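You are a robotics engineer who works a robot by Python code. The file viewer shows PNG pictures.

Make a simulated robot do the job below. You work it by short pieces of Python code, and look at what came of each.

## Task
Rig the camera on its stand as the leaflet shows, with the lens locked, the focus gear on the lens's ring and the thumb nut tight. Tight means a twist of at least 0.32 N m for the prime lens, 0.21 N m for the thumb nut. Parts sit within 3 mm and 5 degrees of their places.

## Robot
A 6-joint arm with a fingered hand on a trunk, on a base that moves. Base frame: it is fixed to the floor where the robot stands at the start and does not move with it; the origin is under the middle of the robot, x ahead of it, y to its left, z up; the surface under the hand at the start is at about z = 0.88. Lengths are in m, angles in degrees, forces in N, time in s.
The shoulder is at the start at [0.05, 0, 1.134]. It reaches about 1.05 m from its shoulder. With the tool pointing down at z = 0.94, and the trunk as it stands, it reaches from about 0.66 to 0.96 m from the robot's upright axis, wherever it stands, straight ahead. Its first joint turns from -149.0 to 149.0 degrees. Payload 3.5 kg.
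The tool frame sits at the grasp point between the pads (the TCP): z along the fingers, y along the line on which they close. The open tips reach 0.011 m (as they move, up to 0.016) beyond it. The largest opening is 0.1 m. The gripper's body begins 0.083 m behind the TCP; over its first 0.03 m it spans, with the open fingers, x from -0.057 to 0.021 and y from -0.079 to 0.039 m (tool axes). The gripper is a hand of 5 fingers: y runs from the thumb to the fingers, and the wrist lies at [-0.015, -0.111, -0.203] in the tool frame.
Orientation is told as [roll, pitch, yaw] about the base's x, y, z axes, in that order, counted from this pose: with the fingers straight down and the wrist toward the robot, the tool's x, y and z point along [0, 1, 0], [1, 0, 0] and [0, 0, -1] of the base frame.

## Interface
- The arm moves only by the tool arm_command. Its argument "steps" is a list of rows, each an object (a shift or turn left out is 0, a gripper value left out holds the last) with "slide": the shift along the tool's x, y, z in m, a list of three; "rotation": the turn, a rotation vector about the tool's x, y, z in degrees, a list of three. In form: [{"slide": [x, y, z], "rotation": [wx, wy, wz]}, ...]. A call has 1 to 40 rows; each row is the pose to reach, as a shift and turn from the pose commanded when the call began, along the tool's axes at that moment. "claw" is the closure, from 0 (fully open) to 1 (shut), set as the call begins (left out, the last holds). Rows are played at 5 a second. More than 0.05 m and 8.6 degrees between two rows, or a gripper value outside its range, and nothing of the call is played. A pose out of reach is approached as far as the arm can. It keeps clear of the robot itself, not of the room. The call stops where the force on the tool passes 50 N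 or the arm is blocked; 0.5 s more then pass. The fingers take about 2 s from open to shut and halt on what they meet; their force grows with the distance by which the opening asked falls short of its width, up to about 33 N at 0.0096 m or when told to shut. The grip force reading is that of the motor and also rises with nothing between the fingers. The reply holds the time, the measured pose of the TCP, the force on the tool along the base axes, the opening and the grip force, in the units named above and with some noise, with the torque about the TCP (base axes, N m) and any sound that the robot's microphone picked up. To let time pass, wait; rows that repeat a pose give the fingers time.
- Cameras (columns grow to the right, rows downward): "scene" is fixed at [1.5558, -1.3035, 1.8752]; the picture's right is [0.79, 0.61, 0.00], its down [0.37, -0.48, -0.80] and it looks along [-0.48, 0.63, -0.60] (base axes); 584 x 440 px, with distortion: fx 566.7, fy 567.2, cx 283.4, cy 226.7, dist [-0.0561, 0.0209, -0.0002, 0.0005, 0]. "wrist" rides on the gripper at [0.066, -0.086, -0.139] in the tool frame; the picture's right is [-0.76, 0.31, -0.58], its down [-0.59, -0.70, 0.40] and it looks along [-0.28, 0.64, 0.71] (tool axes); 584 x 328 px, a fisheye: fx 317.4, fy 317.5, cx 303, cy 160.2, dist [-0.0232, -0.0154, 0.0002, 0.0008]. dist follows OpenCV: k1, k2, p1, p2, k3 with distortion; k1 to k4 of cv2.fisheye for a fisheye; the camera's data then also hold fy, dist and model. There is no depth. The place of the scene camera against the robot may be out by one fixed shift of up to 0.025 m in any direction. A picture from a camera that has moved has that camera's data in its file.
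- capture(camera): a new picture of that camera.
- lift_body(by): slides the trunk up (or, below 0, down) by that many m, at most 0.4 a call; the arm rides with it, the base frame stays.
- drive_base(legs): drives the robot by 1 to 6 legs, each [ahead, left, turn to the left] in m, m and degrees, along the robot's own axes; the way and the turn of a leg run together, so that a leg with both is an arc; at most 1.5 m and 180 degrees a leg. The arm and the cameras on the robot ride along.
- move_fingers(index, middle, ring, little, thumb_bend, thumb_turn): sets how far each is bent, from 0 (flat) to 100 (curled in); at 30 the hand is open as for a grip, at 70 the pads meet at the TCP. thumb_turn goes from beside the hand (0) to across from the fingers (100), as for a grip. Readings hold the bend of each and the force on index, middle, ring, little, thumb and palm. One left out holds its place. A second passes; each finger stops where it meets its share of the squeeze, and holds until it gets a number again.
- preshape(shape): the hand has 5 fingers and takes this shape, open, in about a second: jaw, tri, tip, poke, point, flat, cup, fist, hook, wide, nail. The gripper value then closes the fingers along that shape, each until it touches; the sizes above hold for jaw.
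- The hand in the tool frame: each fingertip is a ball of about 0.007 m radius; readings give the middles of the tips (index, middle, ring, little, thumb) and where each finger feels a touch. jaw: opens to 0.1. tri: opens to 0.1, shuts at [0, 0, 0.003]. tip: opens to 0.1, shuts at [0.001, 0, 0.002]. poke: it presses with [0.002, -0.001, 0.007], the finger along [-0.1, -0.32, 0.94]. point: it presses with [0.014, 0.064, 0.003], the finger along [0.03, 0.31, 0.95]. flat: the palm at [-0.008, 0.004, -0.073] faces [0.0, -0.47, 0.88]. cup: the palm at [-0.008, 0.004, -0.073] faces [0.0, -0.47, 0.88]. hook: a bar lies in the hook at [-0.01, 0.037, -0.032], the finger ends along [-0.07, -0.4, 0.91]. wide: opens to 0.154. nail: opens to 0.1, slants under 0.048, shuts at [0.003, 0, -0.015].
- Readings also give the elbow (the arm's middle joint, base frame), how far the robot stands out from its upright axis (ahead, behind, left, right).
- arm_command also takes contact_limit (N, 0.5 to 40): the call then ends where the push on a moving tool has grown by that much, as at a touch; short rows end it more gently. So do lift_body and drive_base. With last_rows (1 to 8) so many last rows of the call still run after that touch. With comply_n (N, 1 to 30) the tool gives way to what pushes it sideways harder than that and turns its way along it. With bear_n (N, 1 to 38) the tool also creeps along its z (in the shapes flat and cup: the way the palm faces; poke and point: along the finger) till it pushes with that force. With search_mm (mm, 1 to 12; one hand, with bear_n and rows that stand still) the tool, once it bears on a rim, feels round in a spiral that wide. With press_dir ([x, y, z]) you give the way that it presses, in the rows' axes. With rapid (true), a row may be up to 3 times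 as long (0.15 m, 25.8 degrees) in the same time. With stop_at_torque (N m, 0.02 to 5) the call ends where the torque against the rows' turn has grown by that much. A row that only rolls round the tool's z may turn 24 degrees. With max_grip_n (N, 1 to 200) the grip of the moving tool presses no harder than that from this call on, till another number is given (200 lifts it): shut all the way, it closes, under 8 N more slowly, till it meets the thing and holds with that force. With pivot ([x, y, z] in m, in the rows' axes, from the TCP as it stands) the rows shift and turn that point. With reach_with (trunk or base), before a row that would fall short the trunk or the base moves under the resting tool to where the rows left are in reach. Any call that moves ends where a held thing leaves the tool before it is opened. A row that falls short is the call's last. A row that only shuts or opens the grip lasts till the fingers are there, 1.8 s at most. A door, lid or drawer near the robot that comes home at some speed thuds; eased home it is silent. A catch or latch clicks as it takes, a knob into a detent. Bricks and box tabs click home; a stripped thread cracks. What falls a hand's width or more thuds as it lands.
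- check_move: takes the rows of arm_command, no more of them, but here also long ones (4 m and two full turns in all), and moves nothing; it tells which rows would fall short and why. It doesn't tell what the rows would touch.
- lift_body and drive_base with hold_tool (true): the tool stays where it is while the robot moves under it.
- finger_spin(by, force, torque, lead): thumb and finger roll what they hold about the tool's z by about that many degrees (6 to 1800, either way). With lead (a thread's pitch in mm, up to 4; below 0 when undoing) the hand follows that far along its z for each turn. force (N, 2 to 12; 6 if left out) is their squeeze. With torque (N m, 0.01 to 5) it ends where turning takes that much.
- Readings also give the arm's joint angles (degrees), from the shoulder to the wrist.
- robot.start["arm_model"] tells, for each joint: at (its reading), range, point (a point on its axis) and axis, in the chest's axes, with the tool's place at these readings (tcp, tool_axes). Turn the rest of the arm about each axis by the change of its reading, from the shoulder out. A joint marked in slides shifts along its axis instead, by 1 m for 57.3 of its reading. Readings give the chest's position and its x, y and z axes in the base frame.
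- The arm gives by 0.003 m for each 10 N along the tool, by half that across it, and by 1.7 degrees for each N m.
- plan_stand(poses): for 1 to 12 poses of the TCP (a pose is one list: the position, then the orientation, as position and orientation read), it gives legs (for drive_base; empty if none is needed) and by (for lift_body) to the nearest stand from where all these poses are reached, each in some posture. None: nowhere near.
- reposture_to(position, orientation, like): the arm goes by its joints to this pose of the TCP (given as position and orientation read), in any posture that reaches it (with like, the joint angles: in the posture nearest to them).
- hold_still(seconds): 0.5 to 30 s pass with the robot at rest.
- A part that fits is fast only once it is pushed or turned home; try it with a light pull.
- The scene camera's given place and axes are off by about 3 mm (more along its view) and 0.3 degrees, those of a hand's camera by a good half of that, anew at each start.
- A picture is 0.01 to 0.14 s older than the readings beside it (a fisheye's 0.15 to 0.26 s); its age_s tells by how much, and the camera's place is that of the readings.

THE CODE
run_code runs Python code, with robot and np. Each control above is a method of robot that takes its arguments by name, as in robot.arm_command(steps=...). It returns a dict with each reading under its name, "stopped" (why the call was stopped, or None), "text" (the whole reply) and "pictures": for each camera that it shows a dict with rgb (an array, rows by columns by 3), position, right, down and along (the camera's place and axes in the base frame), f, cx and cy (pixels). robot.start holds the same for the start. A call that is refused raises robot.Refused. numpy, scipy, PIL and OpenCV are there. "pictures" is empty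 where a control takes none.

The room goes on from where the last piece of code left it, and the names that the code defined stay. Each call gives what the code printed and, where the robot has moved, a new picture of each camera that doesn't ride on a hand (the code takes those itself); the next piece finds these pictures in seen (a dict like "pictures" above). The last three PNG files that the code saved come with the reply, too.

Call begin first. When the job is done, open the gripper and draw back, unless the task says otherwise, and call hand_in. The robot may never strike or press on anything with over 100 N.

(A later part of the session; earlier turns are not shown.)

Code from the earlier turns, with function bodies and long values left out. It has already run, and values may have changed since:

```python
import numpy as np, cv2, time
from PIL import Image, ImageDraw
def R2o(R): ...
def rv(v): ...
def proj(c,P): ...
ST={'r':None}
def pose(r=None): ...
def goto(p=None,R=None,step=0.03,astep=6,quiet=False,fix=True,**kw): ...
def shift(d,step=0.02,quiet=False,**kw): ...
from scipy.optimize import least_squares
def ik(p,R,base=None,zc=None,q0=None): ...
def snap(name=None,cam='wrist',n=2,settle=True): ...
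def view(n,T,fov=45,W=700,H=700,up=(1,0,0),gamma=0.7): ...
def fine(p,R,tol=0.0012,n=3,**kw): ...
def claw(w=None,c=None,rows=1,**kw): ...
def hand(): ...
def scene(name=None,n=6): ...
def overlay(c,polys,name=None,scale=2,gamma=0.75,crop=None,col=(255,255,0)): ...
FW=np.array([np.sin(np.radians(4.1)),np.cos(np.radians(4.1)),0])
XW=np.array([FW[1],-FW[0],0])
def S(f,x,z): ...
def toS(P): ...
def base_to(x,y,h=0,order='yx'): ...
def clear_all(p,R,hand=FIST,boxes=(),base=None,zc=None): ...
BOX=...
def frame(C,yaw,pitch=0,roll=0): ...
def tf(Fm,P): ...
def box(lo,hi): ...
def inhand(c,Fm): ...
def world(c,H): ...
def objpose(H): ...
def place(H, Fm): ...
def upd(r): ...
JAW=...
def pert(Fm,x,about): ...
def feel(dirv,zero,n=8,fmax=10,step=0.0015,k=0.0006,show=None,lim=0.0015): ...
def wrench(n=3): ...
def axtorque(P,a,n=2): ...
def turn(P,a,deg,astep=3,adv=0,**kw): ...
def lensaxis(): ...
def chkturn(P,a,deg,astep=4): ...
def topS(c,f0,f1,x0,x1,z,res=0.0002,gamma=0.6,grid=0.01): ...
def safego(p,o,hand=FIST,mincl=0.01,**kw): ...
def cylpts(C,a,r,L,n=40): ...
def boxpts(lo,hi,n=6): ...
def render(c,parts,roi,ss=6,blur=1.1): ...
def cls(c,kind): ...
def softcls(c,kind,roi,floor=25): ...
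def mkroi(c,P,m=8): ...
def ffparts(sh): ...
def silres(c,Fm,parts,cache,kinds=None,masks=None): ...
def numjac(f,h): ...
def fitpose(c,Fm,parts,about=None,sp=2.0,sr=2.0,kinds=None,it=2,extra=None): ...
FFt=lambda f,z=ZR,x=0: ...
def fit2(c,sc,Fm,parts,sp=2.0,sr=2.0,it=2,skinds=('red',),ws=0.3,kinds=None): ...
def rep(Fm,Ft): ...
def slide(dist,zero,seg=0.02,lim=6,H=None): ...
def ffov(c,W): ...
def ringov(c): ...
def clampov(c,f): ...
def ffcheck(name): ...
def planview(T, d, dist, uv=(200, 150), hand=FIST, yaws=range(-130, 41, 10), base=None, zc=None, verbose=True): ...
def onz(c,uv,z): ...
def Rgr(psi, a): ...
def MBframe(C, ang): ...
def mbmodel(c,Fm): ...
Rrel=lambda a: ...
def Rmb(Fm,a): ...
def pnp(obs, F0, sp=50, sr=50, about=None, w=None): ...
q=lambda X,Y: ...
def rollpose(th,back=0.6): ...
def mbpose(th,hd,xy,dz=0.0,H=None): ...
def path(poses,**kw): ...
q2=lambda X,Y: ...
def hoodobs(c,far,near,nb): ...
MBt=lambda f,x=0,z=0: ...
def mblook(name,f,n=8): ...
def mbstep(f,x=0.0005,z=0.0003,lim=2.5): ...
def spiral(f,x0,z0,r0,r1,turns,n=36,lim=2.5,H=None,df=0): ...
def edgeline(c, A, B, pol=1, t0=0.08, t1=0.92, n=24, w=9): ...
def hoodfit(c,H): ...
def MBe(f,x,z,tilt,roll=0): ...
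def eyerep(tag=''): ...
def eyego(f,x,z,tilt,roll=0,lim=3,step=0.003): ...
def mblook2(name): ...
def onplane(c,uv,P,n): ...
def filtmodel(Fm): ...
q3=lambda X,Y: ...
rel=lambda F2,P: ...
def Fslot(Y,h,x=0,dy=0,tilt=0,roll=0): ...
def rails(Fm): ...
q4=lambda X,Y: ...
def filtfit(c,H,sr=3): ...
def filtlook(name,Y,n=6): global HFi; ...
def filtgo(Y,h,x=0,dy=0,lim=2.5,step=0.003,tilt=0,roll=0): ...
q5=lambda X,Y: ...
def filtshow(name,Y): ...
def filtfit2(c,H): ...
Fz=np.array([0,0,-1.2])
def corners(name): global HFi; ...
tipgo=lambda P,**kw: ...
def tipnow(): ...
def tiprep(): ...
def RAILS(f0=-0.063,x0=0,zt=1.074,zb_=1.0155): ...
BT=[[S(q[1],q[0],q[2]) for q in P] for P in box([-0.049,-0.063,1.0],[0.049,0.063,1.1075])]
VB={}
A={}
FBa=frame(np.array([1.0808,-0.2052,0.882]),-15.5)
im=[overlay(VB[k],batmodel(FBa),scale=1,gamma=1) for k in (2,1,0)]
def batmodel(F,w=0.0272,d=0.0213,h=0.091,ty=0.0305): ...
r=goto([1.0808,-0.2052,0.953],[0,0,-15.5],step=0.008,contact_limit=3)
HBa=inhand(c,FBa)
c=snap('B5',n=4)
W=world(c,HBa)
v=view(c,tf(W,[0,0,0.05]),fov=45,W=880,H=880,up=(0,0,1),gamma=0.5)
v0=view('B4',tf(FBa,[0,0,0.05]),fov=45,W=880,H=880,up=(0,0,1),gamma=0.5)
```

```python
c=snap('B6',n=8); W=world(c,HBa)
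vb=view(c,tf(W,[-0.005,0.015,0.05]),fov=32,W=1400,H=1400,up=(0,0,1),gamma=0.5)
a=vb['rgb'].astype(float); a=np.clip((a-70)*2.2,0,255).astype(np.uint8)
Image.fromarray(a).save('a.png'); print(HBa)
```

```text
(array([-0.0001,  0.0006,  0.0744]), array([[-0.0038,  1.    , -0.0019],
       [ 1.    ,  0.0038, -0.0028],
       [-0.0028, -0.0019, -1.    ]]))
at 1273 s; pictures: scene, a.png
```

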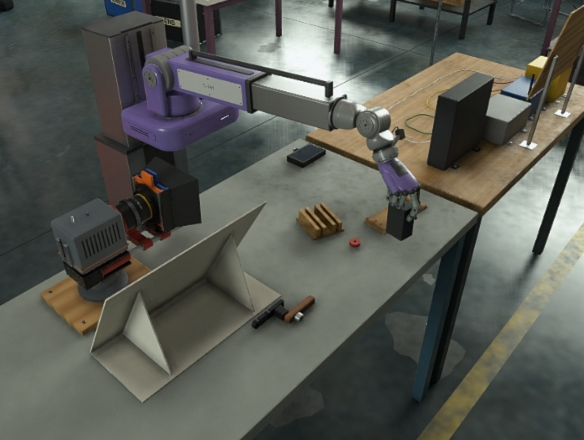

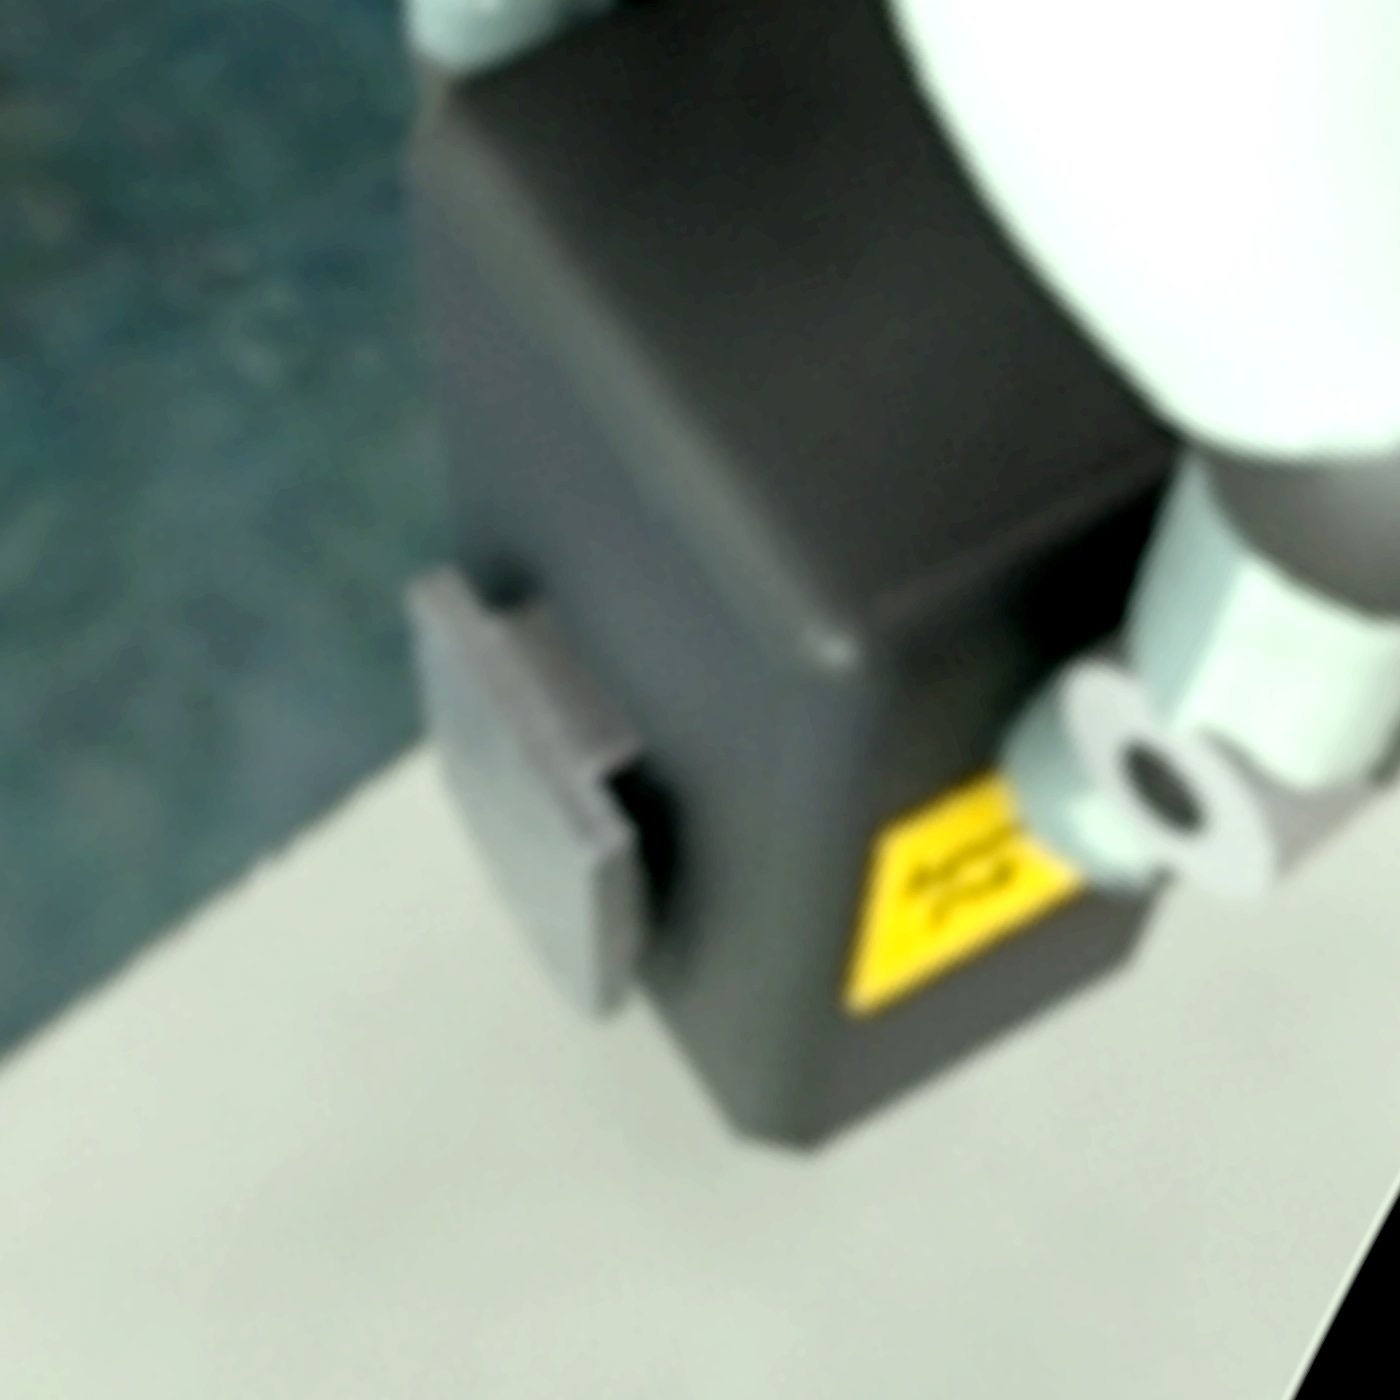

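```python
ty=0.0305
BP=[((408,590),[0.0137,ty,0.0535]),((595,862),[-0.0137,ty,0.0535]),((635,832),[-0.0137,ty-0.0035,0.0535]),((598,1025),[-0.0137,ty,0.019]),((880,835),[-0.0277,0.017,0.0685]),((845,1022),[-0.0277,0.0168,0.0375]),((812,1160),[-0.0272,0.0183,0.003]),((1135,965),[-0.0272,-0.0183,0.003]),((832,648),[-0.0262,0.0203,0.09])]
def pnp2(v,pts,F0,sp,sr,about,sig=5):
    sp=np.broadcast_to(sp,3); sr=np.broadcast_to(sr,3)
    def f(x):
        Fx=pert(F0,x,about); return np.r_[np.concatenate([(proj(v,tf(Fx,[P]))[0]-np.array(uv)) for uv,P in pts])/sig,x[:3]/sp,x[3:]/sr]
    s=least_squares(f,np.zeros(6),jac=numjac(f,np.full(6,0.05))); print('pnp',s.x.round(2),'res',(s.fun[:-6]*sig).round(0)); return pert(F0,s.x,about)
W1=pnp2(vb,BP,W,[1.0,2,1.0],3,c['tcp'][0])
HBa1=inhand(c,W1); print(HBa1, (tf(HBa1,[0,ty,0.007])*1000).round(1),(tf(HBa,[0,ty,0.007])*1000).round(1))
vb2=dict(vb); vb2['rgb']=a
Image.fromarray(overlay(vb2,batmodel(W1),scale=1,gamma=1)).resize((900,900)).save('a.png')
```

```text
pnp [-1.15 -0.11  1.31 -0.05 -0.42  0.65] res [  7.  -1.  -0.  -4.   1.   4.   9.  16. -10. -13.  -0. -16.  -7.   3.  -3.   1.   2.  12.]
(array([-0.0004,  0.0001,  0.0731]), array([[ 0.0075,  1.    , -0.0031],
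       [ 0.9999, -0.0075, -0.0102],
       [-0.0102, -0.003 , -0.9999]])) [30.1 -0.2 66. ] [30.4  0.7 67.3]
at 1273 s; pictures: a.png
```

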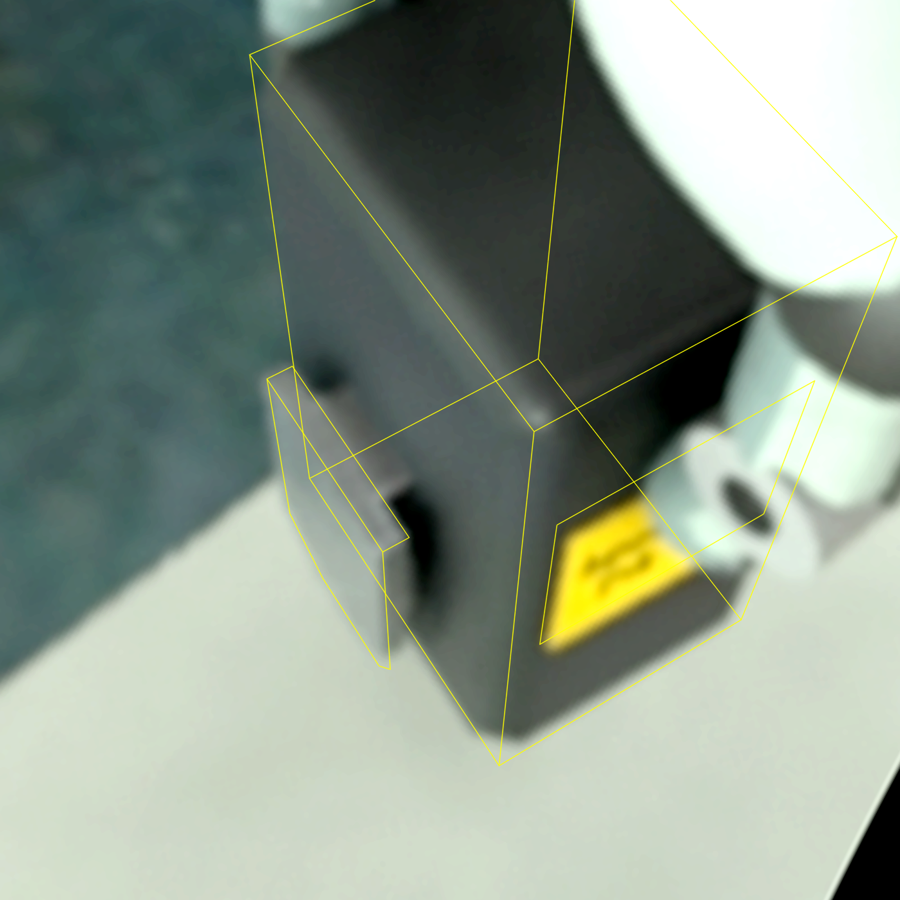

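```python
HBa=HBa1
goto([0.97,-0.19,1.28],[0,0,-4.1],step=0.025)
base_to(-0.22,-0.18,0,'xy')
base_to(-0.22,-0.76,0,'yx')
hand()
def Fbat(ztip,df=0,x=0,tilt=0,roll=0):
    R=rv([0,0,-4.1])@rv([tilt,0,0])@rv([0,roll,0]); return (S(-0.065+df,0.0005+x,ztip)-R@np.array([0,ty-0.0012,0.007]),R)
pp,RR=place(HBa,Fbat(1.12,-0.02)); print(pp,R2o(RR),ik(pp,RR),clear_all(pp,RR,JAW,{k:v for k,v in BOX.items() if k!='rig'}))
```

```text
t 1275.4 p [0.9692, -0.1905, 1.2802] o [-0.1, -0.1, -4.3] F [0.5, 0.0, -5.1] T [-0.01, 0.03, 0.02] w 0.0532 ff 25.1 
t 1278.7 p [0.5478, -0.1995, 1.2806] o [-0.2, 0.1, -4.6] F [0.6, 0.1, -4.9] T [-0.01, -0.03, -0.02] w 0.0532 ff 24.7 
base [-0.2182, -0.182, -1.7]
t 1283.0 p [0.5485, -0.7465, 1.2794] o [-0.1, 0.1, -1.5] F [-0.7, 0.1, -4.3] T [0.02, 0.01, -0.02] w 0.0531 ff 25.2 
base [-0.2173, -0.7697, 1.0]
bend [46.0, 48.0, 100.0, 100.0, 51.0, 100.0] ff [9.1, 12.4, 0.1, 0.0, 21.7, 0.0] tips [[0.0077, 0.0364, 0.0045], [-0.0088, 0.0332, 0.0034], [-0.0235, -0.0199, -0.0548], [-0.0322, -0.0169, -0.0629], [0.0, -0.0327, 0.0032]] {'touch': [[0.0093, 0.0285, -0.0167], [-0.0088, 0.0294, 0.0039], None, None, [-0.0007, -0.0285, 0.0037]]}
[ 0.5591 -0.8736  1.1861] [-0.1771  0.5822 -4.5325] (array([ 11. , 107. ,   0. ,  10.1,   3.2, -70.8,  -5.6]), True) {'leaf': 0.216, 'table': 0.294, 'batt': 0.786, 'filt': 0.658, 'matte': 0.235, 'mon': 1.086, 'rods': 0.257, 'monitor': 0.869, 'ffr': 0.244}
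at 1283 s; pictures: scene
```

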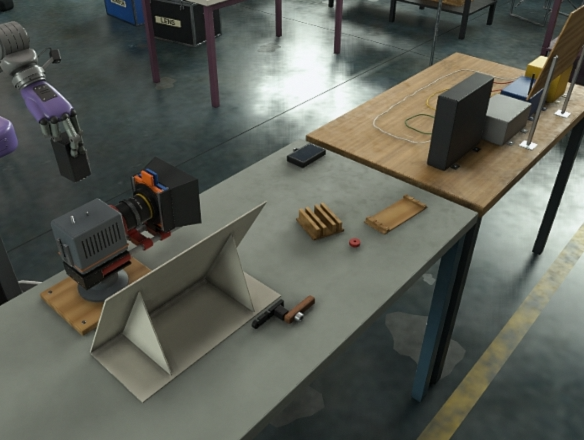

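```python
def batgo(ztip,df=0,x=0,tilt=0,roll=0,lim=3,step=0.003):
    pp,RR=place(HBa,Fbat(ztip,df,x,tilt,roll)); r=goto(pp,RR,step=step,astep=2,contact_limit=lim,quiet=True); st=r['stopped']
    r=upd(robot.hold_still(seconds=0.5)); W=objpose(HBa); dF=np.array(r['mean force'])-Fz; d=np.array([dF@FW,dF@XW,dF[2]]); T_=np.array(r['torque'])
    print('tip(f,x,z)',toS(tf(W,[0,ty-0.0012,0.007])).round(4),'dF(f,x,z)',d.round(2),'T(f,x,z)',np.round([T_@FW,T_@XW,T_[2]],2),'STOP' if st else '',[k for k in r if 'sound' in k]); return d,st
def batlook(name):
    c=snap(name,n=4); s=scene('s'+name,n=6); W=world(c,HBa)
    v=view(c,S(-0.07,0,1.09),fov=45,W=880,H=880,up=(0,0,1),gamma=0.55); M=batmodel(W)+RAILS(-0.065,0.0005)+BT
    Image.fromarray(np.hstack([v['rgb'],overlay(v,M,scale=1,gamma=1)])).save('a.png')
    v=view(s,S(-0.07,0,1.08),fov=8,W=800,H=800,up=(0,0,1),gamma=0.5)
    Image.fromarray(np.hstack([v['rgb'],overlay(v,M,scale=1,gamma=1)])).save('b.png')
BT=[[S(q[1],q[0],q[2]) for q in P] for P in box([-0.0455,-0.065,1.0],[0.0465,0.061,1.1075])]
pp,RR=place(HBa,Fbat(1.2,-0.02)); goto(pp,RR)
pp,RR=place(HBa,Fbat(1.13,-0.02)); goto(pp,RR,step=0.02)
Fz=np.array(upd(robot.hold_still(seconds=1.5))['mean force']); print(Fz)
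batgo(1.087,-0.010,step=0.005)
batlook('B7')
```

```text
t 1284.9 p [0.5602, -0.874, 1.2716] o [-0.3, 0.2, -4.6] F [0.1, -0.6, -3.8] T [0.02, 0.02, 0.03] w 0.0531 ff 25.0 
t 1286.3 p [0.5598, -0.874, 1.1906] o [-0.4, 1.1, -4.6] F [1.1, 0.0, -5.6] T [-0.03, 0.05, -0.01] w 0.0525 ff 25.0 
[-0.02  0.11 -4.95]
tip(f,x,z) [-0.0732 -0.0012  1.088 ] dF(f,x,z) [-0.32  0.1   0.62] T(f,x,z) [ 0.03 -0.02 -0.01]  []
at 1291 s; pictures: scene, a.png, b.png
```

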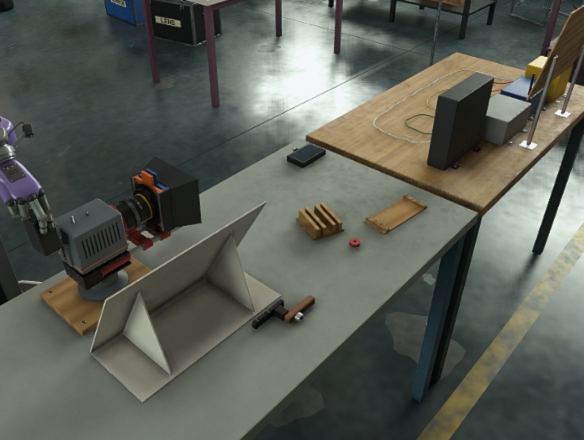

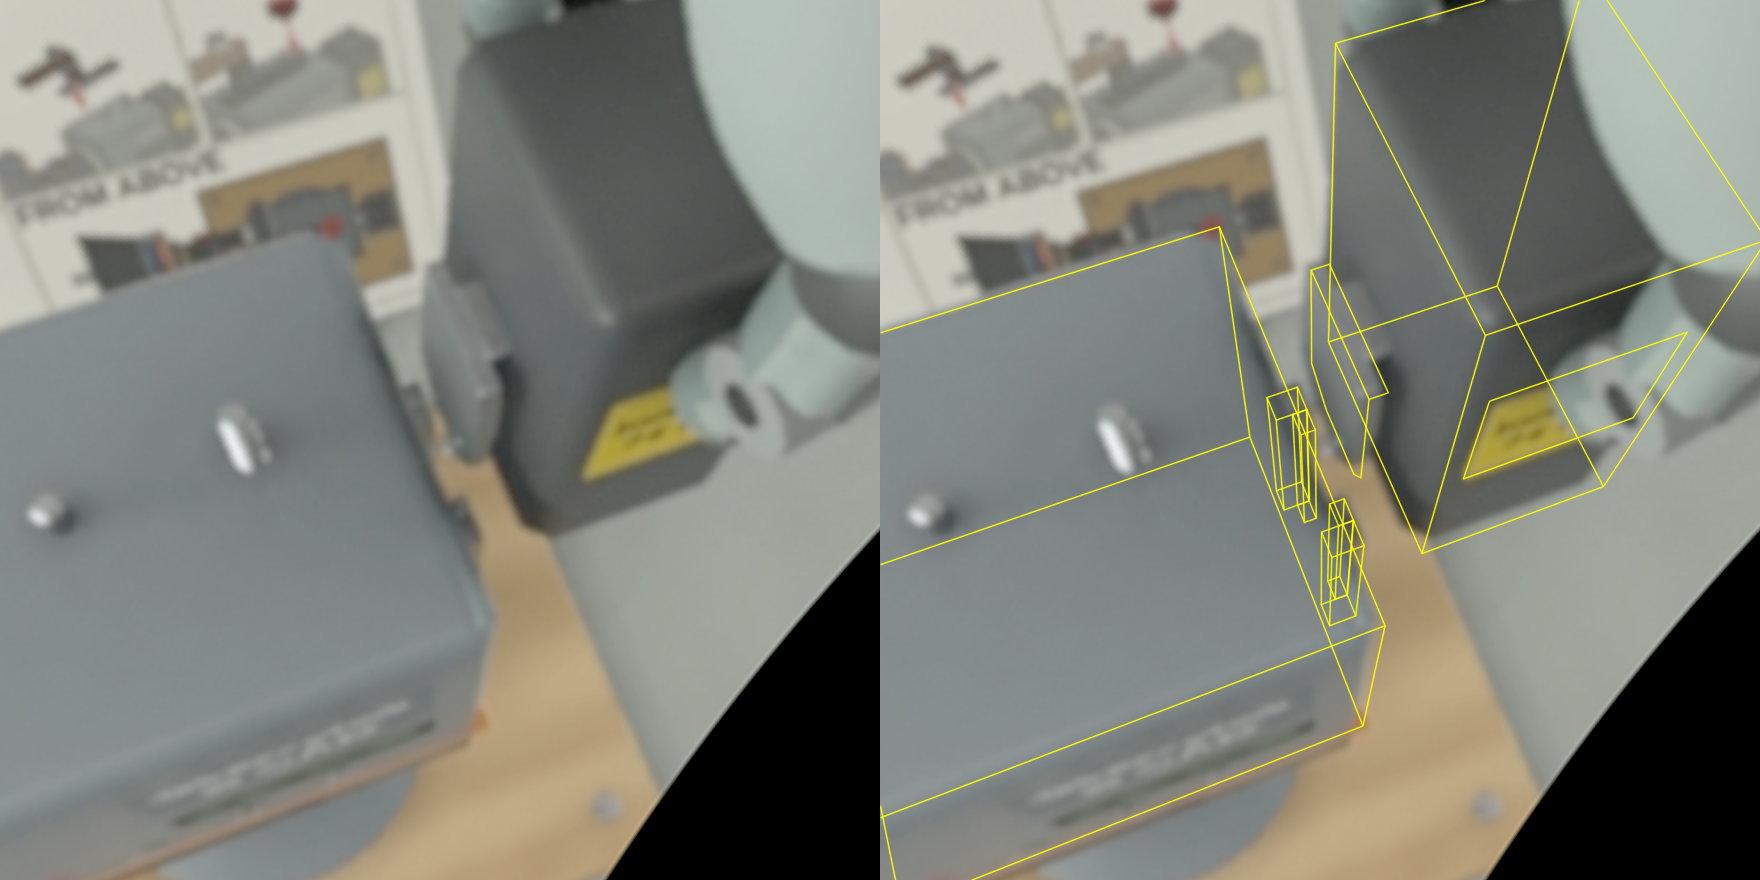

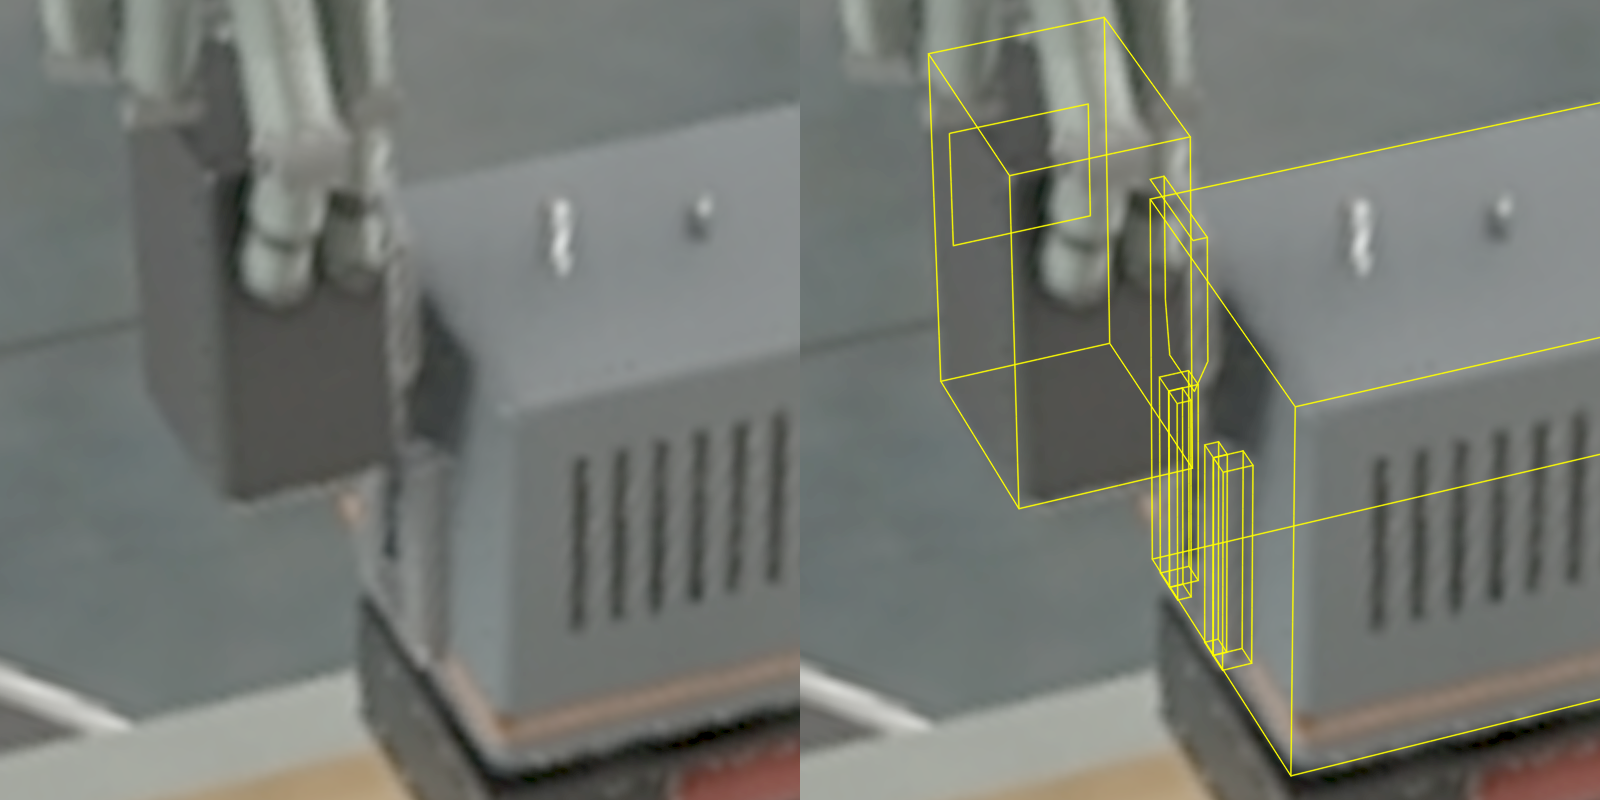

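```python
Fz=np.array([0,0.1,-4.6])
d,st=batgo(1.084,-0.004,tilt=0.5,lim=2)
for df in (-0.0015,0.0005,0.0025):
    d,st=batgo(1.084,df,tilt=0.5,lim=1.5,step=0.002)
    if d[0]<-0.8: break
DF=df; print(DF)
d,st=batgo(1.076,DF,tilt=0.5,lim=3,step=0.002)
if not st: d,st=batgo(1.068,DF,tilt=0.3,lim=3,step=0.002)
if not st: d,st=batgo(1.058,DF,tilt=0.0,lim=3,step=0.002)
batlook('B8')
```

```text
tip(f,x,z) [-0.0708 -0.0023  1.0838] dF(f,x,z) [-0.21  0.12 -0.34] T(f,x,z) [-0.01  0.02 -0.01]  []
tip(f,x,z) [-0.0669  0.0025  1.0841] dF(f,x,z) [-0.63 -0.49 -0.44] T(f,x,z) [ 0.03 -0.04  0.02]  []
tip(f,x,z) [-0.0652  0.0021  1.0842] dF(f,x,z) [-2.06 -0.14  0.56] T(f,x,z) [-0.   -0.01 -0.04] STOP []
0.0005
tip(f,x,z) [-0.0648 -0.      1.0763] dF(f,x,z) [-3.72 -0.41  1.38] T(f,x,z) [ 0.08 -0.07  0.06]  []
tip(f,x,z) [-0.064   0.0015  1.069 ] dF(f,x,z) [-2.64 -0.35  1.42] T(f,x,z) [ 0.04 -0.04  0.03]  []
tip(f,x,z) [-0.0633  0.0008  1.067 ] dF(f,x,z) [-2.76 -1.47  0.21] T(f,x,z) [ 0.08 -0.06 -0.03] STOP []
at 1301 s; pictures: scene, a.png, b.png
```

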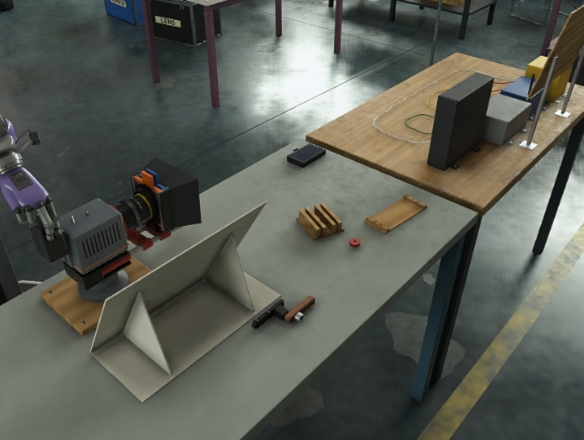

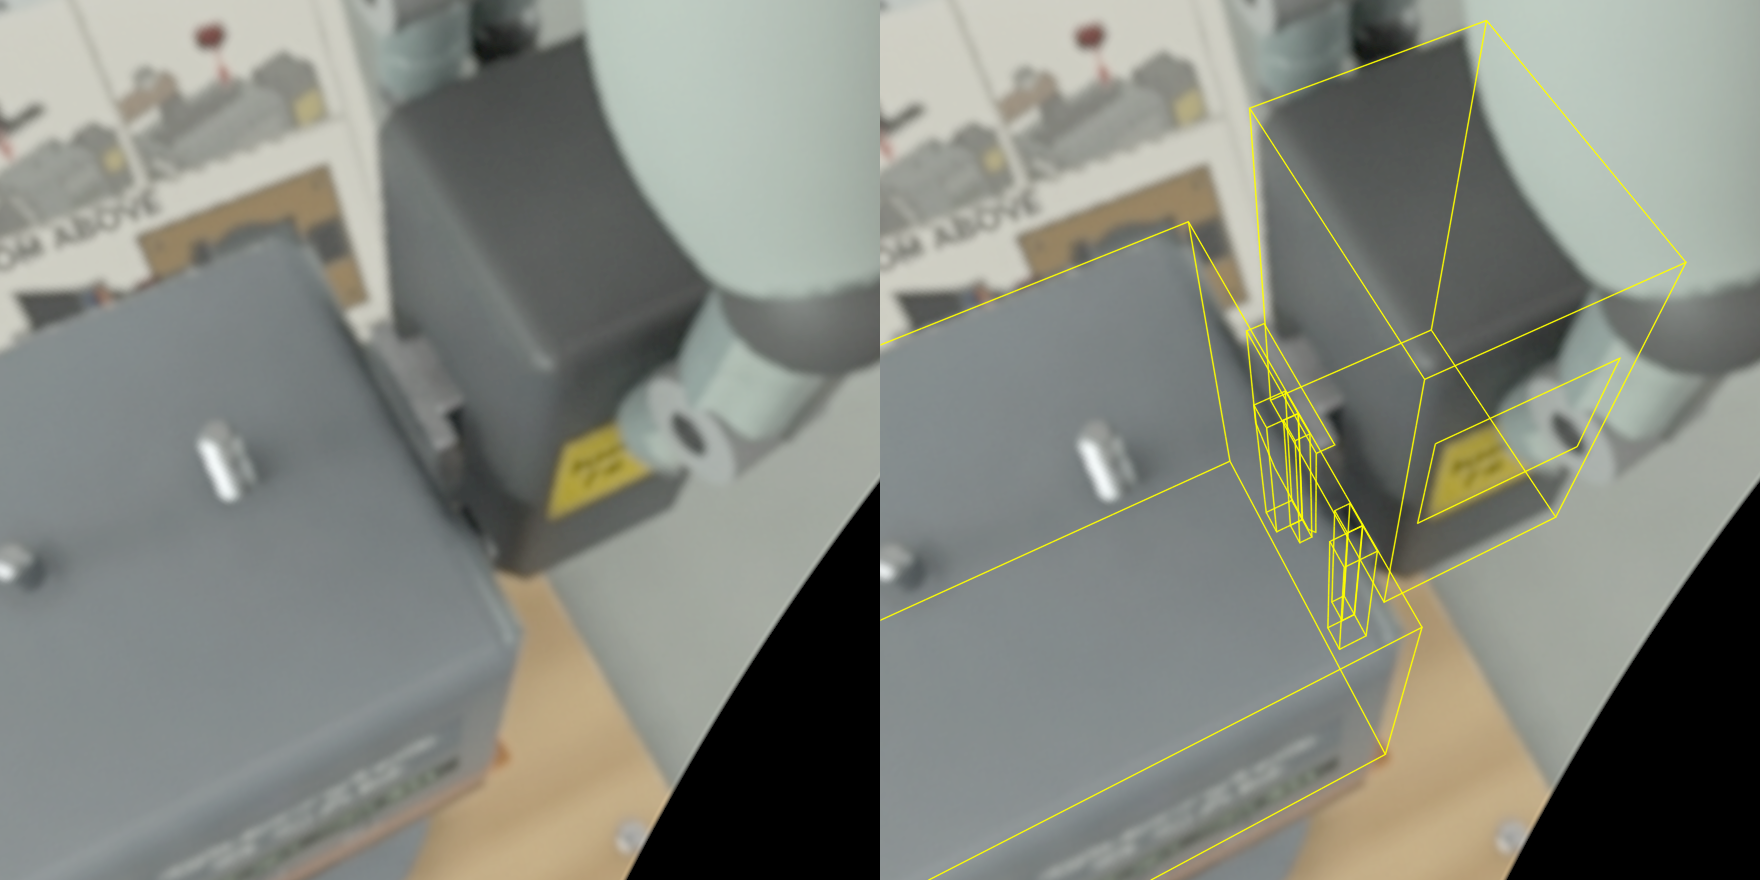

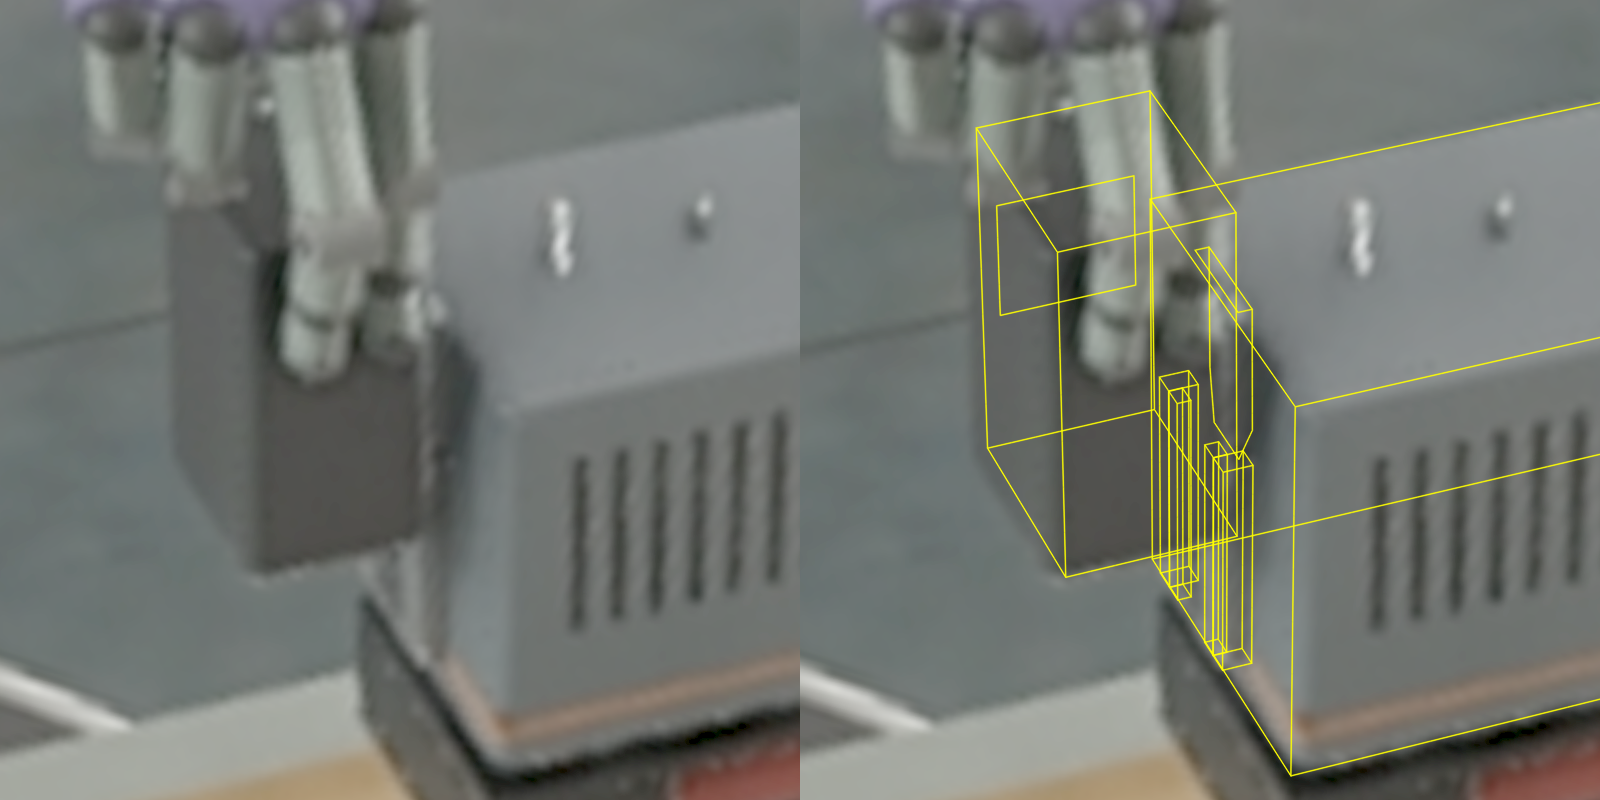

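```python
X=-0.0008; DF=-0.0005
for z in (1.060,1.050,1.040):
    d,st=batgo(z,DF,X,lim=5,step=0.002)
    X+=np.clip(d[1]*0.0003,-0.001,0.001); DF+=np.clip((d[0]+0.8)*0.0003,-0.001,0.001)
    if d[2]>5: break
batlook('B9')
```

```text
tip(f,x,z) [-0.0651 -0.0005  1.0665] dF(f,x,z) [-2.6  -0.05  2.35] T(f,x,z) [ 0.03 -0.01  0.04] STOP []
tip(f,x,z) [-0.0652 -0.0007  1.0665] dF(f,x,z) [-2.64 -0.5   2.14] T(f,x,z) [ 0.01 -0.06  0.06] STOP []
tip(f,x,z) [-0.0657  0.0001  1.0668] dF(f,x,z) [-1.84 -0.44  2.39] T(f,x,z) [ 0.    0.03 -0.04] STOP []
at 1307 s; pictures: scene, a.png, b.png
```

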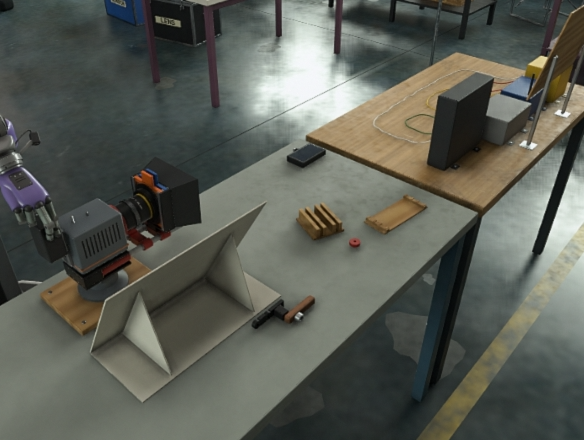

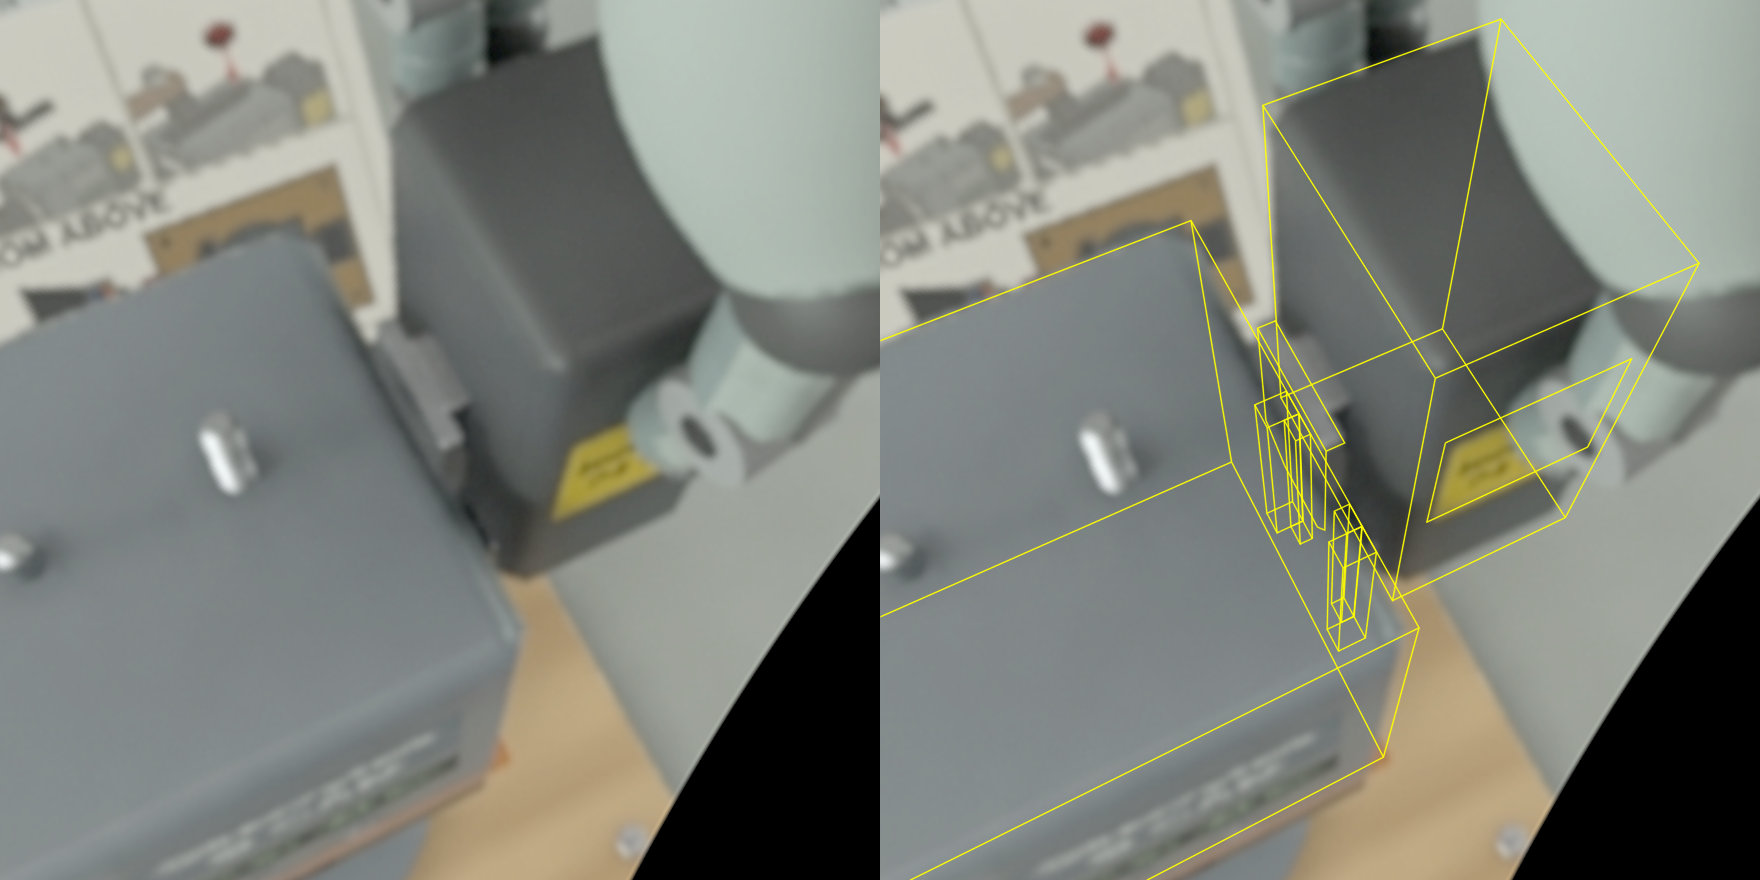

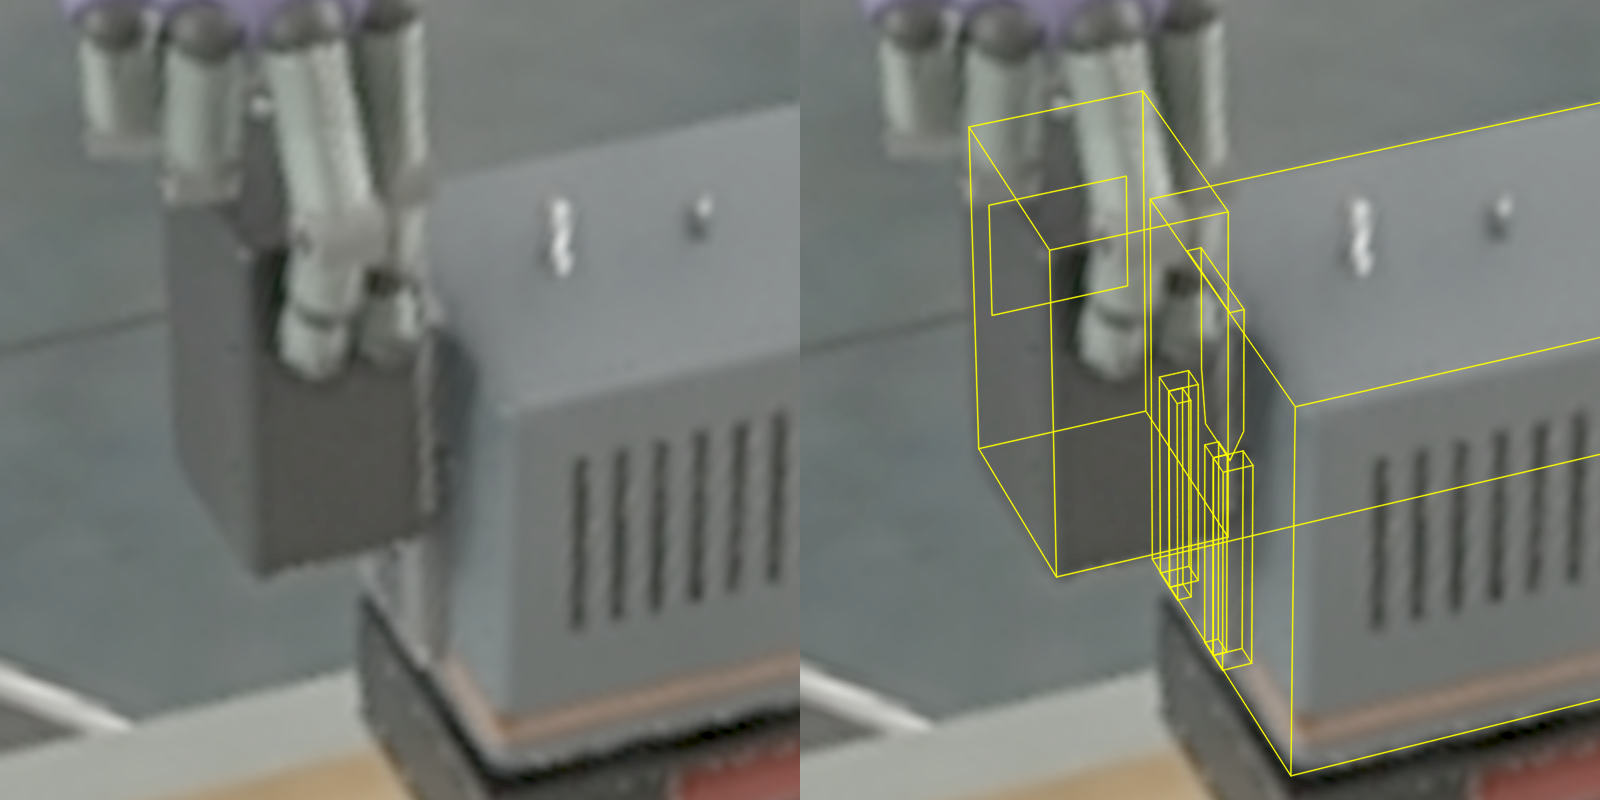

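```python
DF=-0.0012
batgo(1.0685,DF,0,lim=4,step=0.002)
for x in (0.002,0.004,0.006,0.0,-0.002,-0.004,-0.006):
    d,st=batgo(1.0685,DF,x,lim=2.5,step=0.002)
batgo(1.0685,DF,0,lim=4,step=0.002)
```

```text
tip(f,x,z) [-0.0658  0.0014  1.0676] dF(f,x,z) [-2.   -0.39 -0.25] T(f,x,z) [ 0.04 -0.05 -0.01]  []
tip(f,x,z) [-0.0651  0.0017  1.0685] dF(f,x,z) [-0.57 -1.1   0.3 ] T(f,x,z) [ 0.04 -0.03  0.04]  []
tip(f,x,z) [-0.0667  0.0029  1.07  ] dF(f,x,z) [-1.03 -2.47  1.47] T(f,x,z) [0.1  0.01 0.07] STOP []
tip(f,x,z) [-0.0658  0.0035  1.069 ] dF(f,x,z) [ 0.37 -2.59  1.16] T(f,x,z) [0.19 0.06 0.07] STOP []
tip(f,x,z) [-0.0655 -0.      1.0671] dF(f,x,z) [-0.41 -0.38  0.13] T(f,x,z) [ 0.03 -0.    0.  ]  []
tip(f,x,z) [-0.0657  0.0006  1.069 ] dF(f,x,z) [-0.05  0.32 -0.49] T(f,x,z) [ 0.03 -0.05  0.04]  []
tip(f,x,z) [-0.0691 -0.0035  1.0678] dF(f,x,z) [ 0.11 -0.22 -0.2 ] T(f,x,z) [ 0.02  0.02 -0.02]  []
tip(f,x,z) [-0.0653 -0.0068  1.0682] dF(f,x,z) [-1.64  1.07  0.25] T(f,x,z) [-0.04 -0.03 -0.04]  []
tip(f,x,z) [-0.064   0.0009  1.0698] dF(f,x,z) [-1.1   0.25 -0.61] T(f,x,z) [-0.   -0.02 -0.03]  []
at 1319 s; pictures: scene
```

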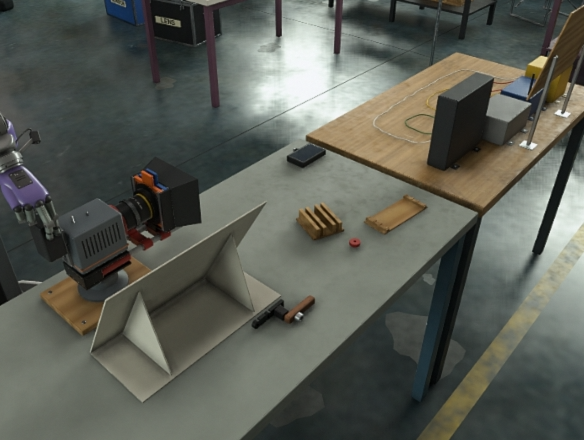

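```python
X=-0.003; DF=-0.0008
batgo(1.0685,DF,X,lim=4,step=0.002)
for z in (1.062,1.054,1.044,1.034):
    d,st=batgo(z,DF,X,lim=5,step=0.002)
    X+=np.clip(d[1]*0.0004,-0.001,0.001); DF+=np.clip((d[0]+0.5)*0.0003,-0.001,0.001)
    if st: break
batlook('B10')
```

```text
tip(f,x,z) [-0.0664 -0.0019  1.0679] dF(f,x,z) [ 0.04 -0.29  0.01] T(f,x,z) [ 0.02 -0.    0.01]  []
tip(f,x,z) [-0.0674 -0.0018  1.0616] dF(f,x,z) [-0.   -0.2   0.14] T(f,x,z) [-0.01  0.01  0.  ]  []
tip(f,x,z) [-0.0664 -0.0023  1.0553] dF(f,x,z) [-2.26  2.94  2.53] T(f,x,z) [-0.11 -0.01  0.01]  []
tip(f,x,z) [-0.0661 -0.0028  1.0436] dF(f,x,z) [-1.95  0.41  0.05] T(f,x,z) [ 0.04 -0.01 -0.03]  []
tip(f,x,z) [-0.0651 -0.0022  1.0345] dF(f,x,z) [-1.24 -2.26  0.81] T(f,x,z) [ 0.11 -0.03  0.05]  []
at 1329 s; pictures: scene, a.png, b.png
```

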